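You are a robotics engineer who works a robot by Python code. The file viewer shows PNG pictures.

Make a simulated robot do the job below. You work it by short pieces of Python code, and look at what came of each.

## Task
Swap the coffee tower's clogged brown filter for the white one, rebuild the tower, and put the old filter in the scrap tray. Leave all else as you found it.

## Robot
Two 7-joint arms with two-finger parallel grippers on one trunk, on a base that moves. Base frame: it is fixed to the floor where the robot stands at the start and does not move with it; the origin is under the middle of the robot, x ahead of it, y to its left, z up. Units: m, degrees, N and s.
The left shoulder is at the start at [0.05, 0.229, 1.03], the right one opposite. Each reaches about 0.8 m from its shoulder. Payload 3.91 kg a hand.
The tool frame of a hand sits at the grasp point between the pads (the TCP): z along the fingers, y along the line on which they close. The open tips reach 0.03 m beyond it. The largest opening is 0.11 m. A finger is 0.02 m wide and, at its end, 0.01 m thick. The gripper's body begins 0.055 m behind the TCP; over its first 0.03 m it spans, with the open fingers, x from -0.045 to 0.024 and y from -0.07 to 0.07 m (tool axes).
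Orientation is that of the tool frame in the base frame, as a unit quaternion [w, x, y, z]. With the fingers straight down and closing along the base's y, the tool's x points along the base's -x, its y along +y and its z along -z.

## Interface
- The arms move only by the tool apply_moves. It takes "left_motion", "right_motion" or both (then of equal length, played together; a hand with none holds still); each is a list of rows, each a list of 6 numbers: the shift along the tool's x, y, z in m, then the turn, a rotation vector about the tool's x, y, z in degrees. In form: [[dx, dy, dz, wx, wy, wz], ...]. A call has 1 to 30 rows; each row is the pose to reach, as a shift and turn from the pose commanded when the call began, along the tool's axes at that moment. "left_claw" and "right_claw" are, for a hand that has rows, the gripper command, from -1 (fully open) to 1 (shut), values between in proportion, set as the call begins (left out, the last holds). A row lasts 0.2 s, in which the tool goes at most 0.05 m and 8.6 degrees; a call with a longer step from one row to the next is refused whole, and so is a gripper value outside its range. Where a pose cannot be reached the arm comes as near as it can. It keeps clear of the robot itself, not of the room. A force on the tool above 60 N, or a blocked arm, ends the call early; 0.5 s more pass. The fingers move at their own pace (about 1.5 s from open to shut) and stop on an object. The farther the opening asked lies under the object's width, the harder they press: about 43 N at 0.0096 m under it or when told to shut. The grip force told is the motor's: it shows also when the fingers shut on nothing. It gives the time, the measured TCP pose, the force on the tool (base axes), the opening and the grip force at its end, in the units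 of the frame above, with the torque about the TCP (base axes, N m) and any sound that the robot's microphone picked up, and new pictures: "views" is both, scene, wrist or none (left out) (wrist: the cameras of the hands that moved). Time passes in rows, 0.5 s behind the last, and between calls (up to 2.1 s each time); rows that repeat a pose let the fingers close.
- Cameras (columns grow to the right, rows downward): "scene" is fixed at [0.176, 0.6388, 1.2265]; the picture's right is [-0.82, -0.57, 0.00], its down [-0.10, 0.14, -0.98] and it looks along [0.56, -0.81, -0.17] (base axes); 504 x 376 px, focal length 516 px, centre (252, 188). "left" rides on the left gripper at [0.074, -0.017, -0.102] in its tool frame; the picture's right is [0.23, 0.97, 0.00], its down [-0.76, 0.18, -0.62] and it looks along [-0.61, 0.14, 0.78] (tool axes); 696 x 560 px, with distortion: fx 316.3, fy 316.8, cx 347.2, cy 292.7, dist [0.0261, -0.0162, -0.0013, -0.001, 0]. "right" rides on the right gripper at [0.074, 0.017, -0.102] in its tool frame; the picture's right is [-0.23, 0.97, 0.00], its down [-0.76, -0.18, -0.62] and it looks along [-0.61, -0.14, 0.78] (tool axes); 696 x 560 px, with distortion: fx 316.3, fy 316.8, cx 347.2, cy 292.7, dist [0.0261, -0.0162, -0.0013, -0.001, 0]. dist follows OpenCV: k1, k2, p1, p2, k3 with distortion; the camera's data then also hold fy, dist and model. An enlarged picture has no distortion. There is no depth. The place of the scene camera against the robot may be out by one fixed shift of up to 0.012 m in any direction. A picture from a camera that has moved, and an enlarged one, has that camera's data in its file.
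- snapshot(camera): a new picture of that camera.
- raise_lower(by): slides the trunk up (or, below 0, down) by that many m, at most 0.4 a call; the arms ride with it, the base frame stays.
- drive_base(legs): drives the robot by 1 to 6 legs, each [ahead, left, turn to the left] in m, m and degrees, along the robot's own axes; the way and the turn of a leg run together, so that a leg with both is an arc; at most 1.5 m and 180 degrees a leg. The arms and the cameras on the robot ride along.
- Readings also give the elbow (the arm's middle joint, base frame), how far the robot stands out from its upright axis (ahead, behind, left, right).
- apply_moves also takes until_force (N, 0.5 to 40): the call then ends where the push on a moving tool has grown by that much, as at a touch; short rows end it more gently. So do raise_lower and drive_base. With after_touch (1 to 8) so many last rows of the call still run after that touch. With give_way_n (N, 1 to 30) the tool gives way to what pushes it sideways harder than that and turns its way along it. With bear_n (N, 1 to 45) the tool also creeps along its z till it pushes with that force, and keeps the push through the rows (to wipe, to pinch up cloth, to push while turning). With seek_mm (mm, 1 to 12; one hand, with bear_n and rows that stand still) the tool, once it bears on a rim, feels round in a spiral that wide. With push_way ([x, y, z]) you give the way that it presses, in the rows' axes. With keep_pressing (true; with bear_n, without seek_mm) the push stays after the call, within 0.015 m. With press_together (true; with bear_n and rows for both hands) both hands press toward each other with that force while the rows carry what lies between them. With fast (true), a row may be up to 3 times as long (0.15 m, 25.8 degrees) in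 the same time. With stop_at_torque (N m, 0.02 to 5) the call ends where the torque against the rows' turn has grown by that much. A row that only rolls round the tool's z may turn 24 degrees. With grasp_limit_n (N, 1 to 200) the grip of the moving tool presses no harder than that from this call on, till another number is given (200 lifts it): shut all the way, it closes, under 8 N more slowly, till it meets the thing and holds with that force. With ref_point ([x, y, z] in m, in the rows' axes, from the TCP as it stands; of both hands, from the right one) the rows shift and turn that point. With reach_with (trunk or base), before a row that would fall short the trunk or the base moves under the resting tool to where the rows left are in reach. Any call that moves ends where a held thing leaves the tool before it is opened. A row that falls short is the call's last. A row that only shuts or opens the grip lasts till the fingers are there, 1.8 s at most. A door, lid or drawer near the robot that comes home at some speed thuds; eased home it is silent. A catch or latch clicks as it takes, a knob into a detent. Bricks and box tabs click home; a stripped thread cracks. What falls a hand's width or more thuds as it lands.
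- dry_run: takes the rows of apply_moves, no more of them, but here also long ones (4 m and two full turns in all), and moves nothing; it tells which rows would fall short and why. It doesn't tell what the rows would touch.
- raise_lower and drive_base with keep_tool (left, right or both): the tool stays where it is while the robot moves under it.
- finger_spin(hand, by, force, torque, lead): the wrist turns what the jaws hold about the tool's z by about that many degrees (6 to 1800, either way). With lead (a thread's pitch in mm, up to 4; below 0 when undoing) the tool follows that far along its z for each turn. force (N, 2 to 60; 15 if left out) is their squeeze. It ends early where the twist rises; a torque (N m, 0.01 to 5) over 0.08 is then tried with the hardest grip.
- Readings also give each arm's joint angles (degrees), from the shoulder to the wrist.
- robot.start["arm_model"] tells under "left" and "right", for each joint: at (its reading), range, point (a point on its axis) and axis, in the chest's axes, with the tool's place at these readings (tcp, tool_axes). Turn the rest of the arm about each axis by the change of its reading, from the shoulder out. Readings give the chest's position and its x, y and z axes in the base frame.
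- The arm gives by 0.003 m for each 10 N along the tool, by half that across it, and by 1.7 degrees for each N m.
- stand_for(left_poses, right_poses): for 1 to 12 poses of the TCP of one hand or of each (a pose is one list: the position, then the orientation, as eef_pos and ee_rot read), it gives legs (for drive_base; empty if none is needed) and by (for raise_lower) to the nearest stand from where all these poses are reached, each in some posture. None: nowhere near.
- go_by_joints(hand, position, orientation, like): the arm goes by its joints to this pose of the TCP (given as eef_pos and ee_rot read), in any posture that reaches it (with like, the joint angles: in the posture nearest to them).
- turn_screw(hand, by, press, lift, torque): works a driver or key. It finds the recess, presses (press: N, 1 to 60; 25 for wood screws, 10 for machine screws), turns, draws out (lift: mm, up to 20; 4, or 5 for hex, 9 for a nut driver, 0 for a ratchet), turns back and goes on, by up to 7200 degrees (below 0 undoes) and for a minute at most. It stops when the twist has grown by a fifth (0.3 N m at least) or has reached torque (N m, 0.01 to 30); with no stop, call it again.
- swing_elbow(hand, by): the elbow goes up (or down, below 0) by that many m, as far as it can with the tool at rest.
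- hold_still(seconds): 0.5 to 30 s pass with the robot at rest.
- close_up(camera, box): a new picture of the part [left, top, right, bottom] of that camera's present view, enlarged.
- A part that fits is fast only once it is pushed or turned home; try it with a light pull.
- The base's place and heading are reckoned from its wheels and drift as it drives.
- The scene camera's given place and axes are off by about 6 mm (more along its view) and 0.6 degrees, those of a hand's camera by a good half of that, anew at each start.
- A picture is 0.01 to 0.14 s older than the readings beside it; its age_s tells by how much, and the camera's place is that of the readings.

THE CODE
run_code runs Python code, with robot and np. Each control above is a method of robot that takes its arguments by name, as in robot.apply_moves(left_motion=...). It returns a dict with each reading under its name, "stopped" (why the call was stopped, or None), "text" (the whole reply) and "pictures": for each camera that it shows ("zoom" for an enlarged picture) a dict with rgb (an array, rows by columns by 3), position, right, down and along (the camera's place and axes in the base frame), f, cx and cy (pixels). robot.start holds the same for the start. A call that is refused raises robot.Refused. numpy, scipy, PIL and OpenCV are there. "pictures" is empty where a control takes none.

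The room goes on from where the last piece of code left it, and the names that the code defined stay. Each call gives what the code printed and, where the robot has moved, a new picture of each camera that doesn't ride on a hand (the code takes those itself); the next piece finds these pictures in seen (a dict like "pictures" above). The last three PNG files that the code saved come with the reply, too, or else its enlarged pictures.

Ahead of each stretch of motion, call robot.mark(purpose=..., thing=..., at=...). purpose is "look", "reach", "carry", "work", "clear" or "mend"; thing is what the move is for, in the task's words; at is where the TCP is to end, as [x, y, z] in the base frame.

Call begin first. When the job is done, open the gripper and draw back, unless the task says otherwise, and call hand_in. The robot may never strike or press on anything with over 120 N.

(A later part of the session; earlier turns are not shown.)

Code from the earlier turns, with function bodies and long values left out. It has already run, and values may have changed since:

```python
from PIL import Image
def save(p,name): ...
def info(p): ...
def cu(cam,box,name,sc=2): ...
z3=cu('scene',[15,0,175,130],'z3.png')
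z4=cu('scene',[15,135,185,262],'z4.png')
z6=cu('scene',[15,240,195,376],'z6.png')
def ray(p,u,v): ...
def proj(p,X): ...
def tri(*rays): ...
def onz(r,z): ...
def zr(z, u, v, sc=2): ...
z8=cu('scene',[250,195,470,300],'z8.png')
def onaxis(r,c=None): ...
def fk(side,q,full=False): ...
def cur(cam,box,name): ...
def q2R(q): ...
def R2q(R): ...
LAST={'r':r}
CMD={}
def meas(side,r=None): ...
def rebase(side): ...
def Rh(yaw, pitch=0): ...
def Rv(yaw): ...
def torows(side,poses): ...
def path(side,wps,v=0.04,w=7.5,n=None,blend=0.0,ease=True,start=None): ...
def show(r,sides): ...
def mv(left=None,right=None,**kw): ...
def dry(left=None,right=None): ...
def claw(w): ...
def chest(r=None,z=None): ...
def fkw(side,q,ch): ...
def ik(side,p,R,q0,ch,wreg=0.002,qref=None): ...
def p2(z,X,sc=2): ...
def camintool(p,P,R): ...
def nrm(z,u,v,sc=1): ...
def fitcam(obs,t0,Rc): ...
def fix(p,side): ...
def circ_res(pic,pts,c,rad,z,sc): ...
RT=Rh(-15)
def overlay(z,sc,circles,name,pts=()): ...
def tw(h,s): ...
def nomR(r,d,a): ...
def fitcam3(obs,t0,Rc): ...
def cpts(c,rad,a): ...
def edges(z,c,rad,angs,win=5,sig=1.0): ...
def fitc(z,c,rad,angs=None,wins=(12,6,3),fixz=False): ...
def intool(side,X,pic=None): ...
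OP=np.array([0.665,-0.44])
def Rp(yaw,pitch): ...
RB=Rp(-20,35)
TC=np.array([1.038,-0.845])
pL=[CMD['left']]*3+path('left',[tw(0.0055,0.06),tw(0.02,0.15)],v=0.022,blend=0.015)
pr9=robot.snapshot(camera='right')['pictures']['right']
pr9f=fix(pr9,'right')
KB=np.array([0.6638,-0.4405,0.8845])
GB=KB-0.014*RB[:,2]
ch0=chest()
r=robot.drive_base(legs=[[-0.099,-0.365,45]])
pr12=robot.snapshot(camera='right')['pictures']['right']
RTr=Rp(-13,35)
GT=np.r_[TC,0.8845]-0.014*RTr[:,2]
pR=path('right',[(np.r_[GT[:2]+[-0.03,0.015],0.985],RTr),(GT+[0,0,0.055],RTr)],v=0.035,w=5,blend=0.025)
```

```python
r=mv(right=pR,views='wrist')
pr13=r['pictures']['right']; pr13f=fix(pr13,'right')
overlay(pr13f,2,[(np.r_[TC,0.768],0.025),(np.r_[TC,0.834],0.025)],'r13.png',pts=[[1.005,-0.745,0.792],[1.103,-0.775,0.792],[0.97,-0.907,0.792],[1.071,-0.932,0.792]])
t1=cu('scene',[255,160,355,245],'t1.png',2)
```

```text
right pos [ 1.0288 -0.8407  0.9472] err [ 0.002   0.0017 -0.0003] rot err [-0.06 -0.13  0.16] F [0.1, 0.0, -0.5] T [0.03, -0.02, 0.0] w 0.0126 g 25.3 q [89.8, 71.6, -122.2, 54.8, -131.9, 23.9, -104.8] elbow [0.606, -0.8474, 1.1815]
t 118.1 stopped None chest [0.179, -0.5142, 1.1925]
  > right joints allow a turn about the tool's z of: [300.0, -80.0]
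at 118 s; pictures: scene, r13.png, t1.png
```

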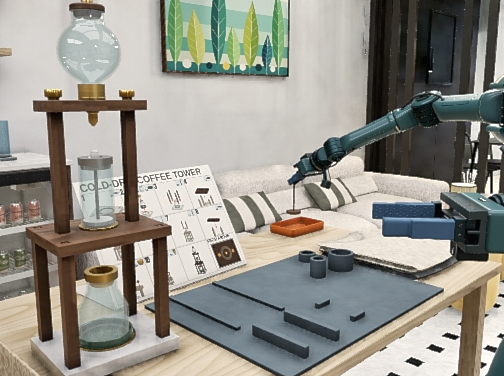

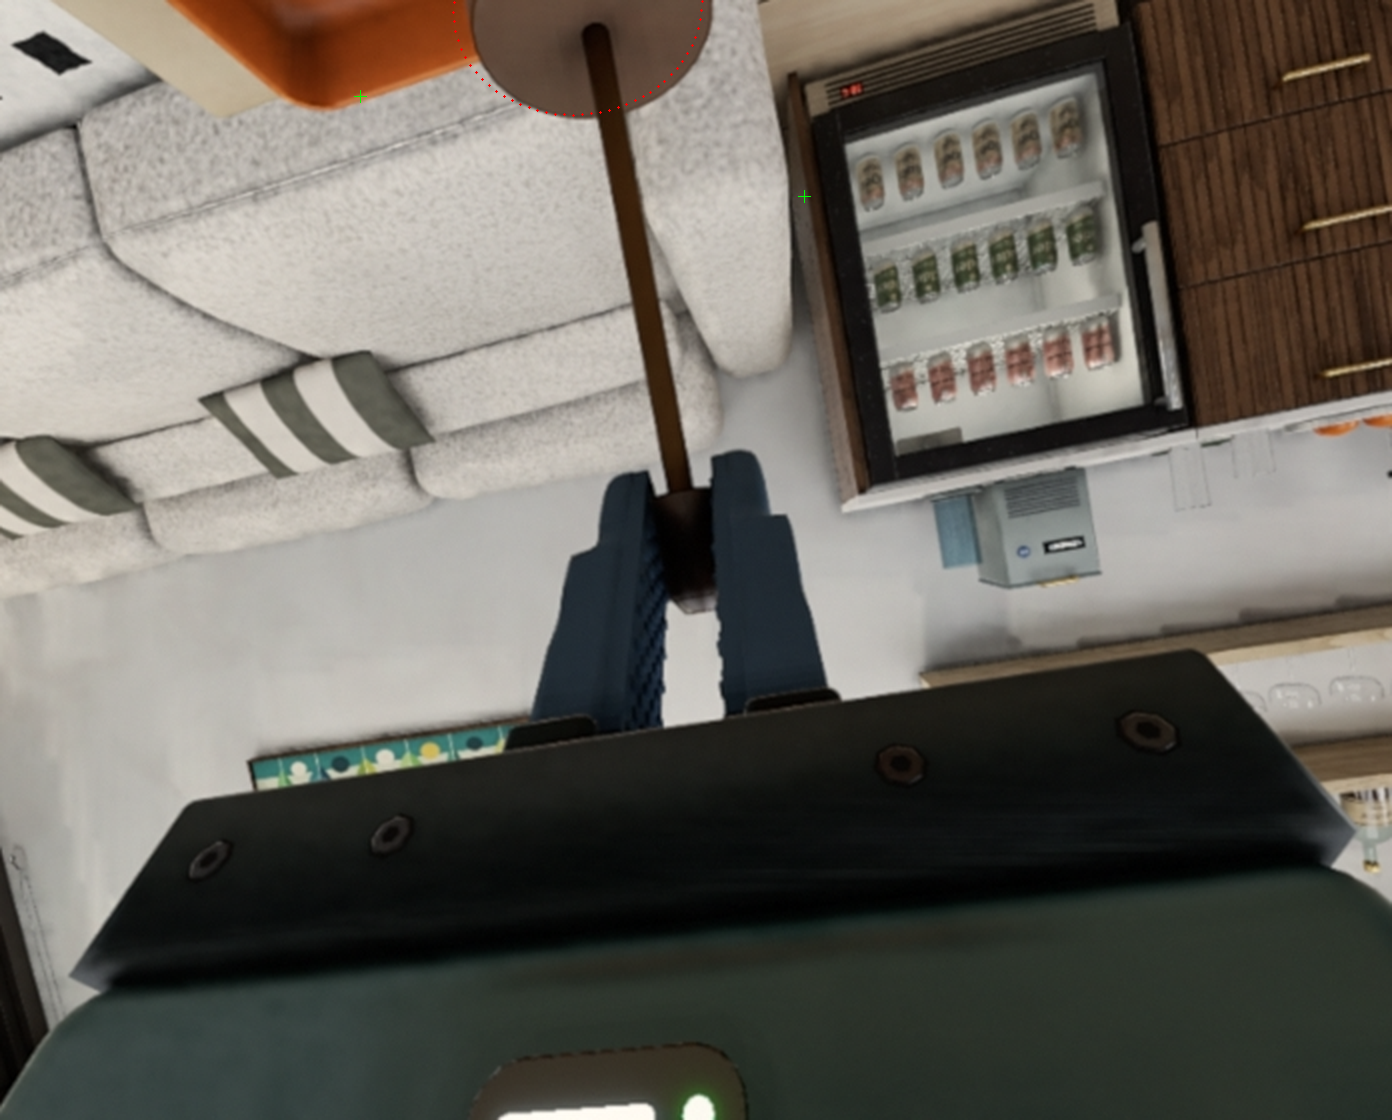

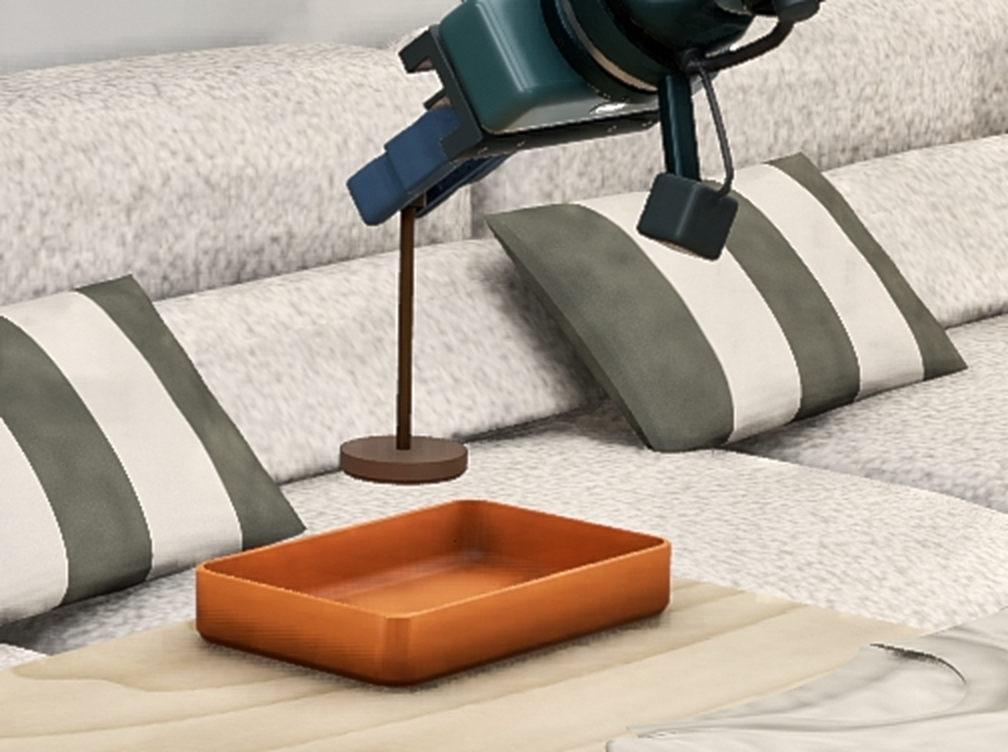

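```python
zz=0.792
fr=onz(zr(pr13f,305,106),zz); e_far=onz(zr(pr13f,470,66),zz); e_r=onz(zr(pr13f,175,0),zz); print('corner',fr,'far edge',e_far,'right edge',e_r)
zs_=0.801
cs=[onz(zr(t1,u,v),zs_) for u,v in [(196,566),(392,617),(671,541),(468,501)]]; print(cs,np.mean(cs,0))
n=np.array([np.cos(np.radians(-10)),np.sin(np.radians(-10))]); t=np.array([-n[1],n[0]])
uc=e_far[:2]@n-0.055; vc=e_r[:2]@t+0.085; print('tray centre, hand frame',uc*n+vc*t)
print('disc lateral to tray centre in scene',onaxis(zr(t1,404,452),np.mean(cs,0)[:2]))
```

```text
corner [ 1.0648 -0.9475  0.792 ] far edge [ 1.0801 -0.8986  0.792 ] right edge [ 1.0252 -0.941   0.792 ]
[array([ 1.0987, -0.7977,  0.801 ]), array([ 0.9977, -0.7738,  0.801 ]), array([ 0.9674, -0.9381,  0.801 ]), array([ 1.0668, -0.9527,  0.801 ])] [ 1.0327 -0.8656  0.801 ]
tray centre, hand frame [ 1.0318 -0.8558]
disc lateral to tray centre in scene (-0.0122, 0.8415)
at 118 s; pictures: none, as the robot has not moved
```

```python
GT2=GT+np.array([-0.008,-0.012,0])
robot.mark(purpose='carry',thing='brown filter',at=GT2.tolist())
pR=[(GT+[-0.004,-0.006,0.049],RTr)]+[(GT2+[0,0,h],RTr) for h in [0.04,0.03,0.02,0.012,0.007,0.003,0,-0.003,-0.006,-0.009,-0.012]]
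r=mv(right=pR,until_force=2.5,views='wrist')
save(r['pictures']['right'],'r14.png')
t2=cu('scene',[255,160,355,245],'t2.png',2)
```

```text
right pos [ 1.02   -0.8532  0.8858] err [0.0012 0.0012 0.0053] rot err [-0.05 -0.03  0.15] F [-0.8, 0.6, 0.2] T [0.05, -0.02, 0.01] w 0.0126 g 25.8 q [76.5, 67.8, -119.1, 47.8, -141.9, 17.0, -89.6] elbow [0.6124, -0.8346, 1.148]
t 122.0 stopped stopped in row 12 (right hand): the force on the tool changed by as much as was asked; the commanded pose now lies on the row's line, as far along as the tool got chest [0.179, -0.5141, 1.1925]
  > right joints allow a turn about the tool's z of: [340.0, -110.0]
  > stopped in row 12 (right hand): the force on the tool changed by as much as was asked; the commanded pose now lies on the row's line, as far along as the tool got
at 122 s; pictures: scene, r14.png, t2.png
```

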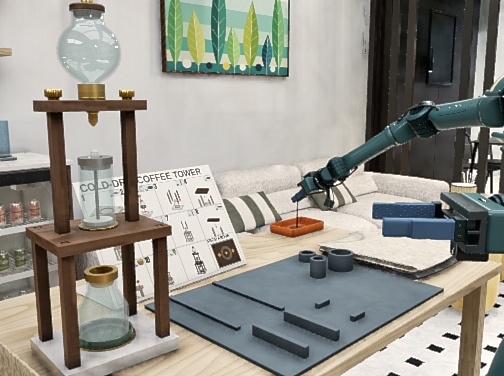

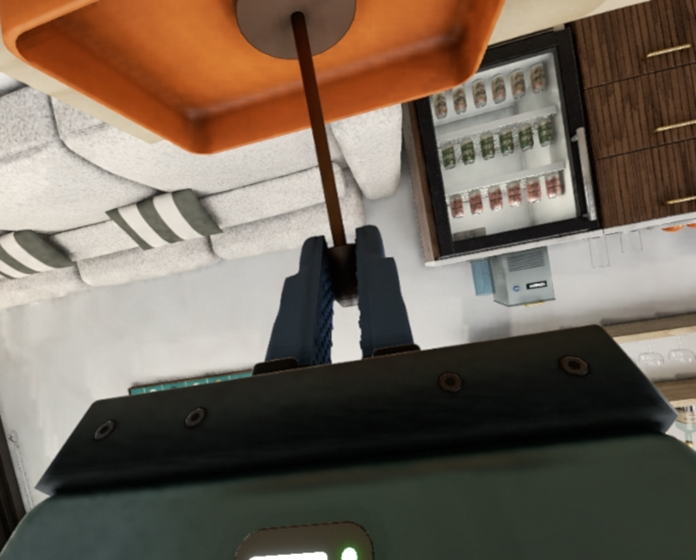

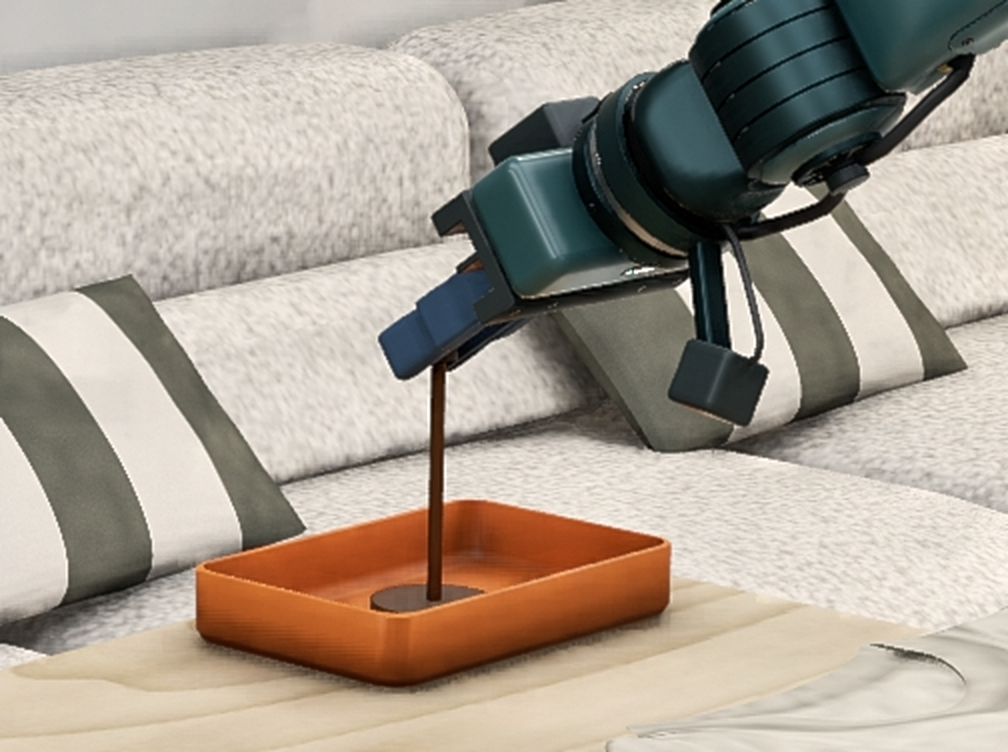

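```python
P0=CMD['right'][0].copy(); CMD['right']=(P0,RTr)
end=P0-0.17*RTr[:,2]+[0,0,0.02]
robot.mark(purpose='clear',thing='brown filter',at=end.tolist())
pR=[CMD['right']]*3+path('right',[(P0-0.06*RTr[:,2],RTr),(end,RTr)],v=0.03,blend=0.015)
r=mv(right=pR,right_claw=claw(0.075),views='wrist')
u1=cu('scene',[15,0,175,130],'u1.png',1);u2=cu('scene',[15,135,185,262],'u2.png',1);u3=cu('scene',[15,240,195,376],'u3.png',1);u4=cu('scene',[250,195,470,300],'u4.png',1)
top=np.hstack([np.vstack([a['rgb'],b['rgb']]) for a,b in [(z3,u1),(z4,u2),(z6,u3)]]).astype(np.uint8)
Image.fromarray(top).save('cmp.png')
Image.fromarray(np.hstack([z8['rgb'],u4['rgb']]).astype(np.uint8)).save('cmp2.png')
save(r['pictures']['right'],'r15.png')
import os
for f in ['u1.png','u2.png','u3.png','u4.png']: os.remove(f)
```

```text
right pos [ 0.8849 -0.8223  1.004 ] err [ 0.0006 -0.0004  0.0007] rot err [-0.05 -0.03  0.15] F [0.3, -0.4, 0.3] T [-0.02, 0.03, 0.0] w 0.075 g 0.1 q [90.0, 100.7, -104.5, 103.8, -149.5, 50.1, -101.5] elbow [0.4922, -0.9498, 1.1849]
t 125.5 stopped None chest [0.1791, -0.5141, 1.1925]
  > right joints allow a turn about the tool's z of: [310.0, -70.0]
at 125 s; pictures: scene, cmp.png, cmp2.png, r15.png
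```

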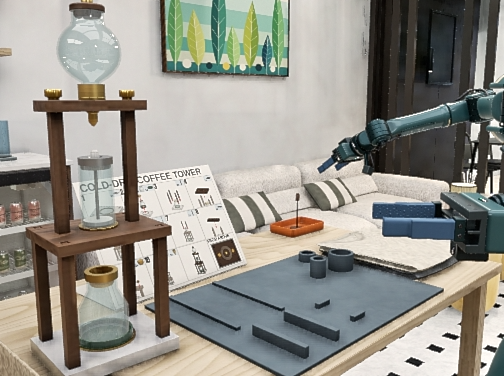

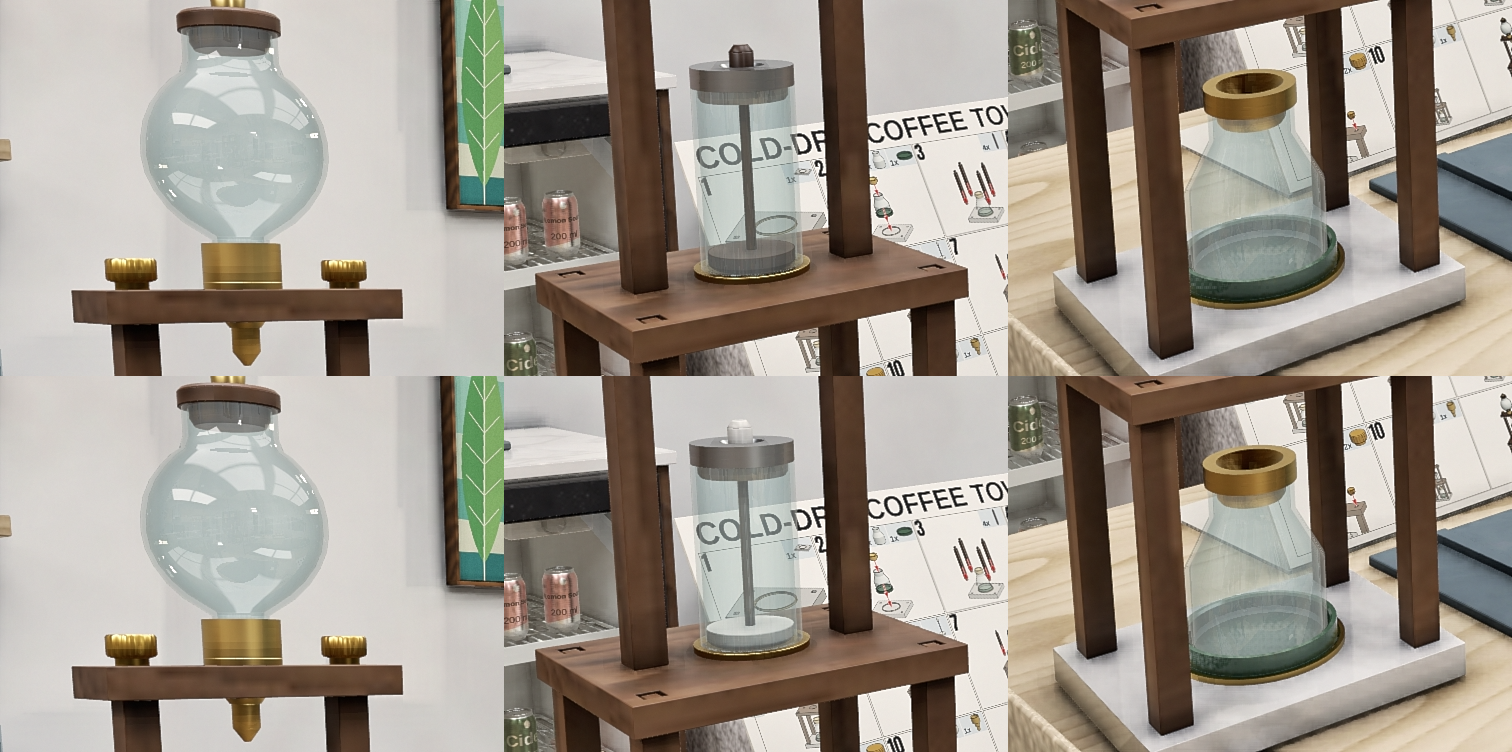

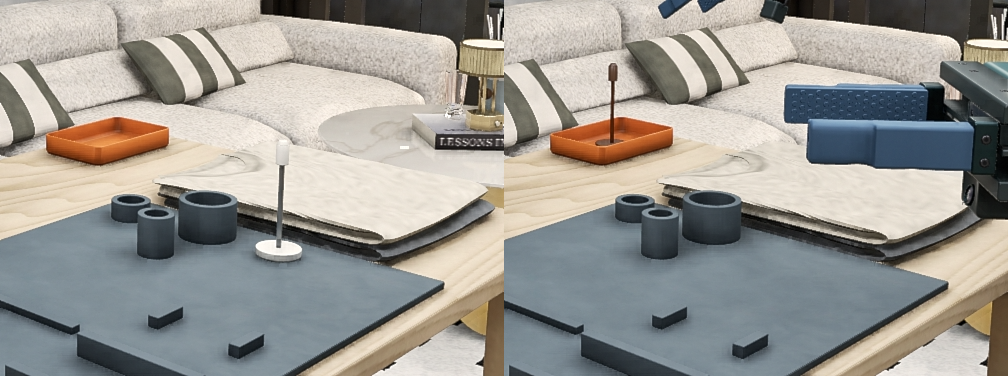

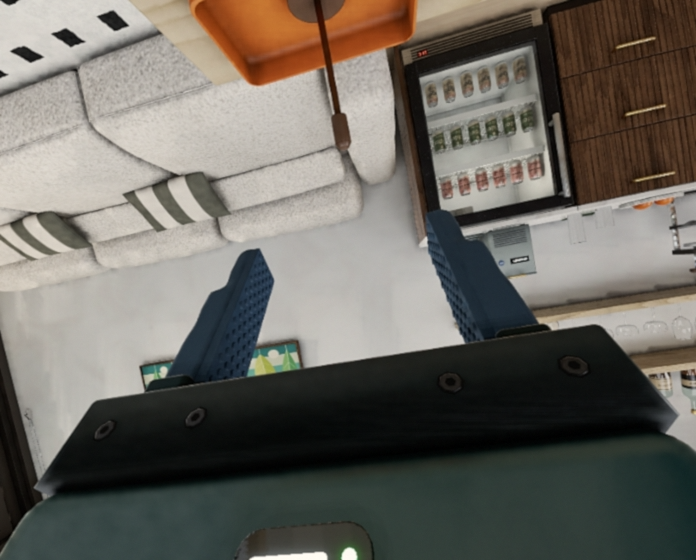

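Request:
hand_in()

```text
Handed in.
```

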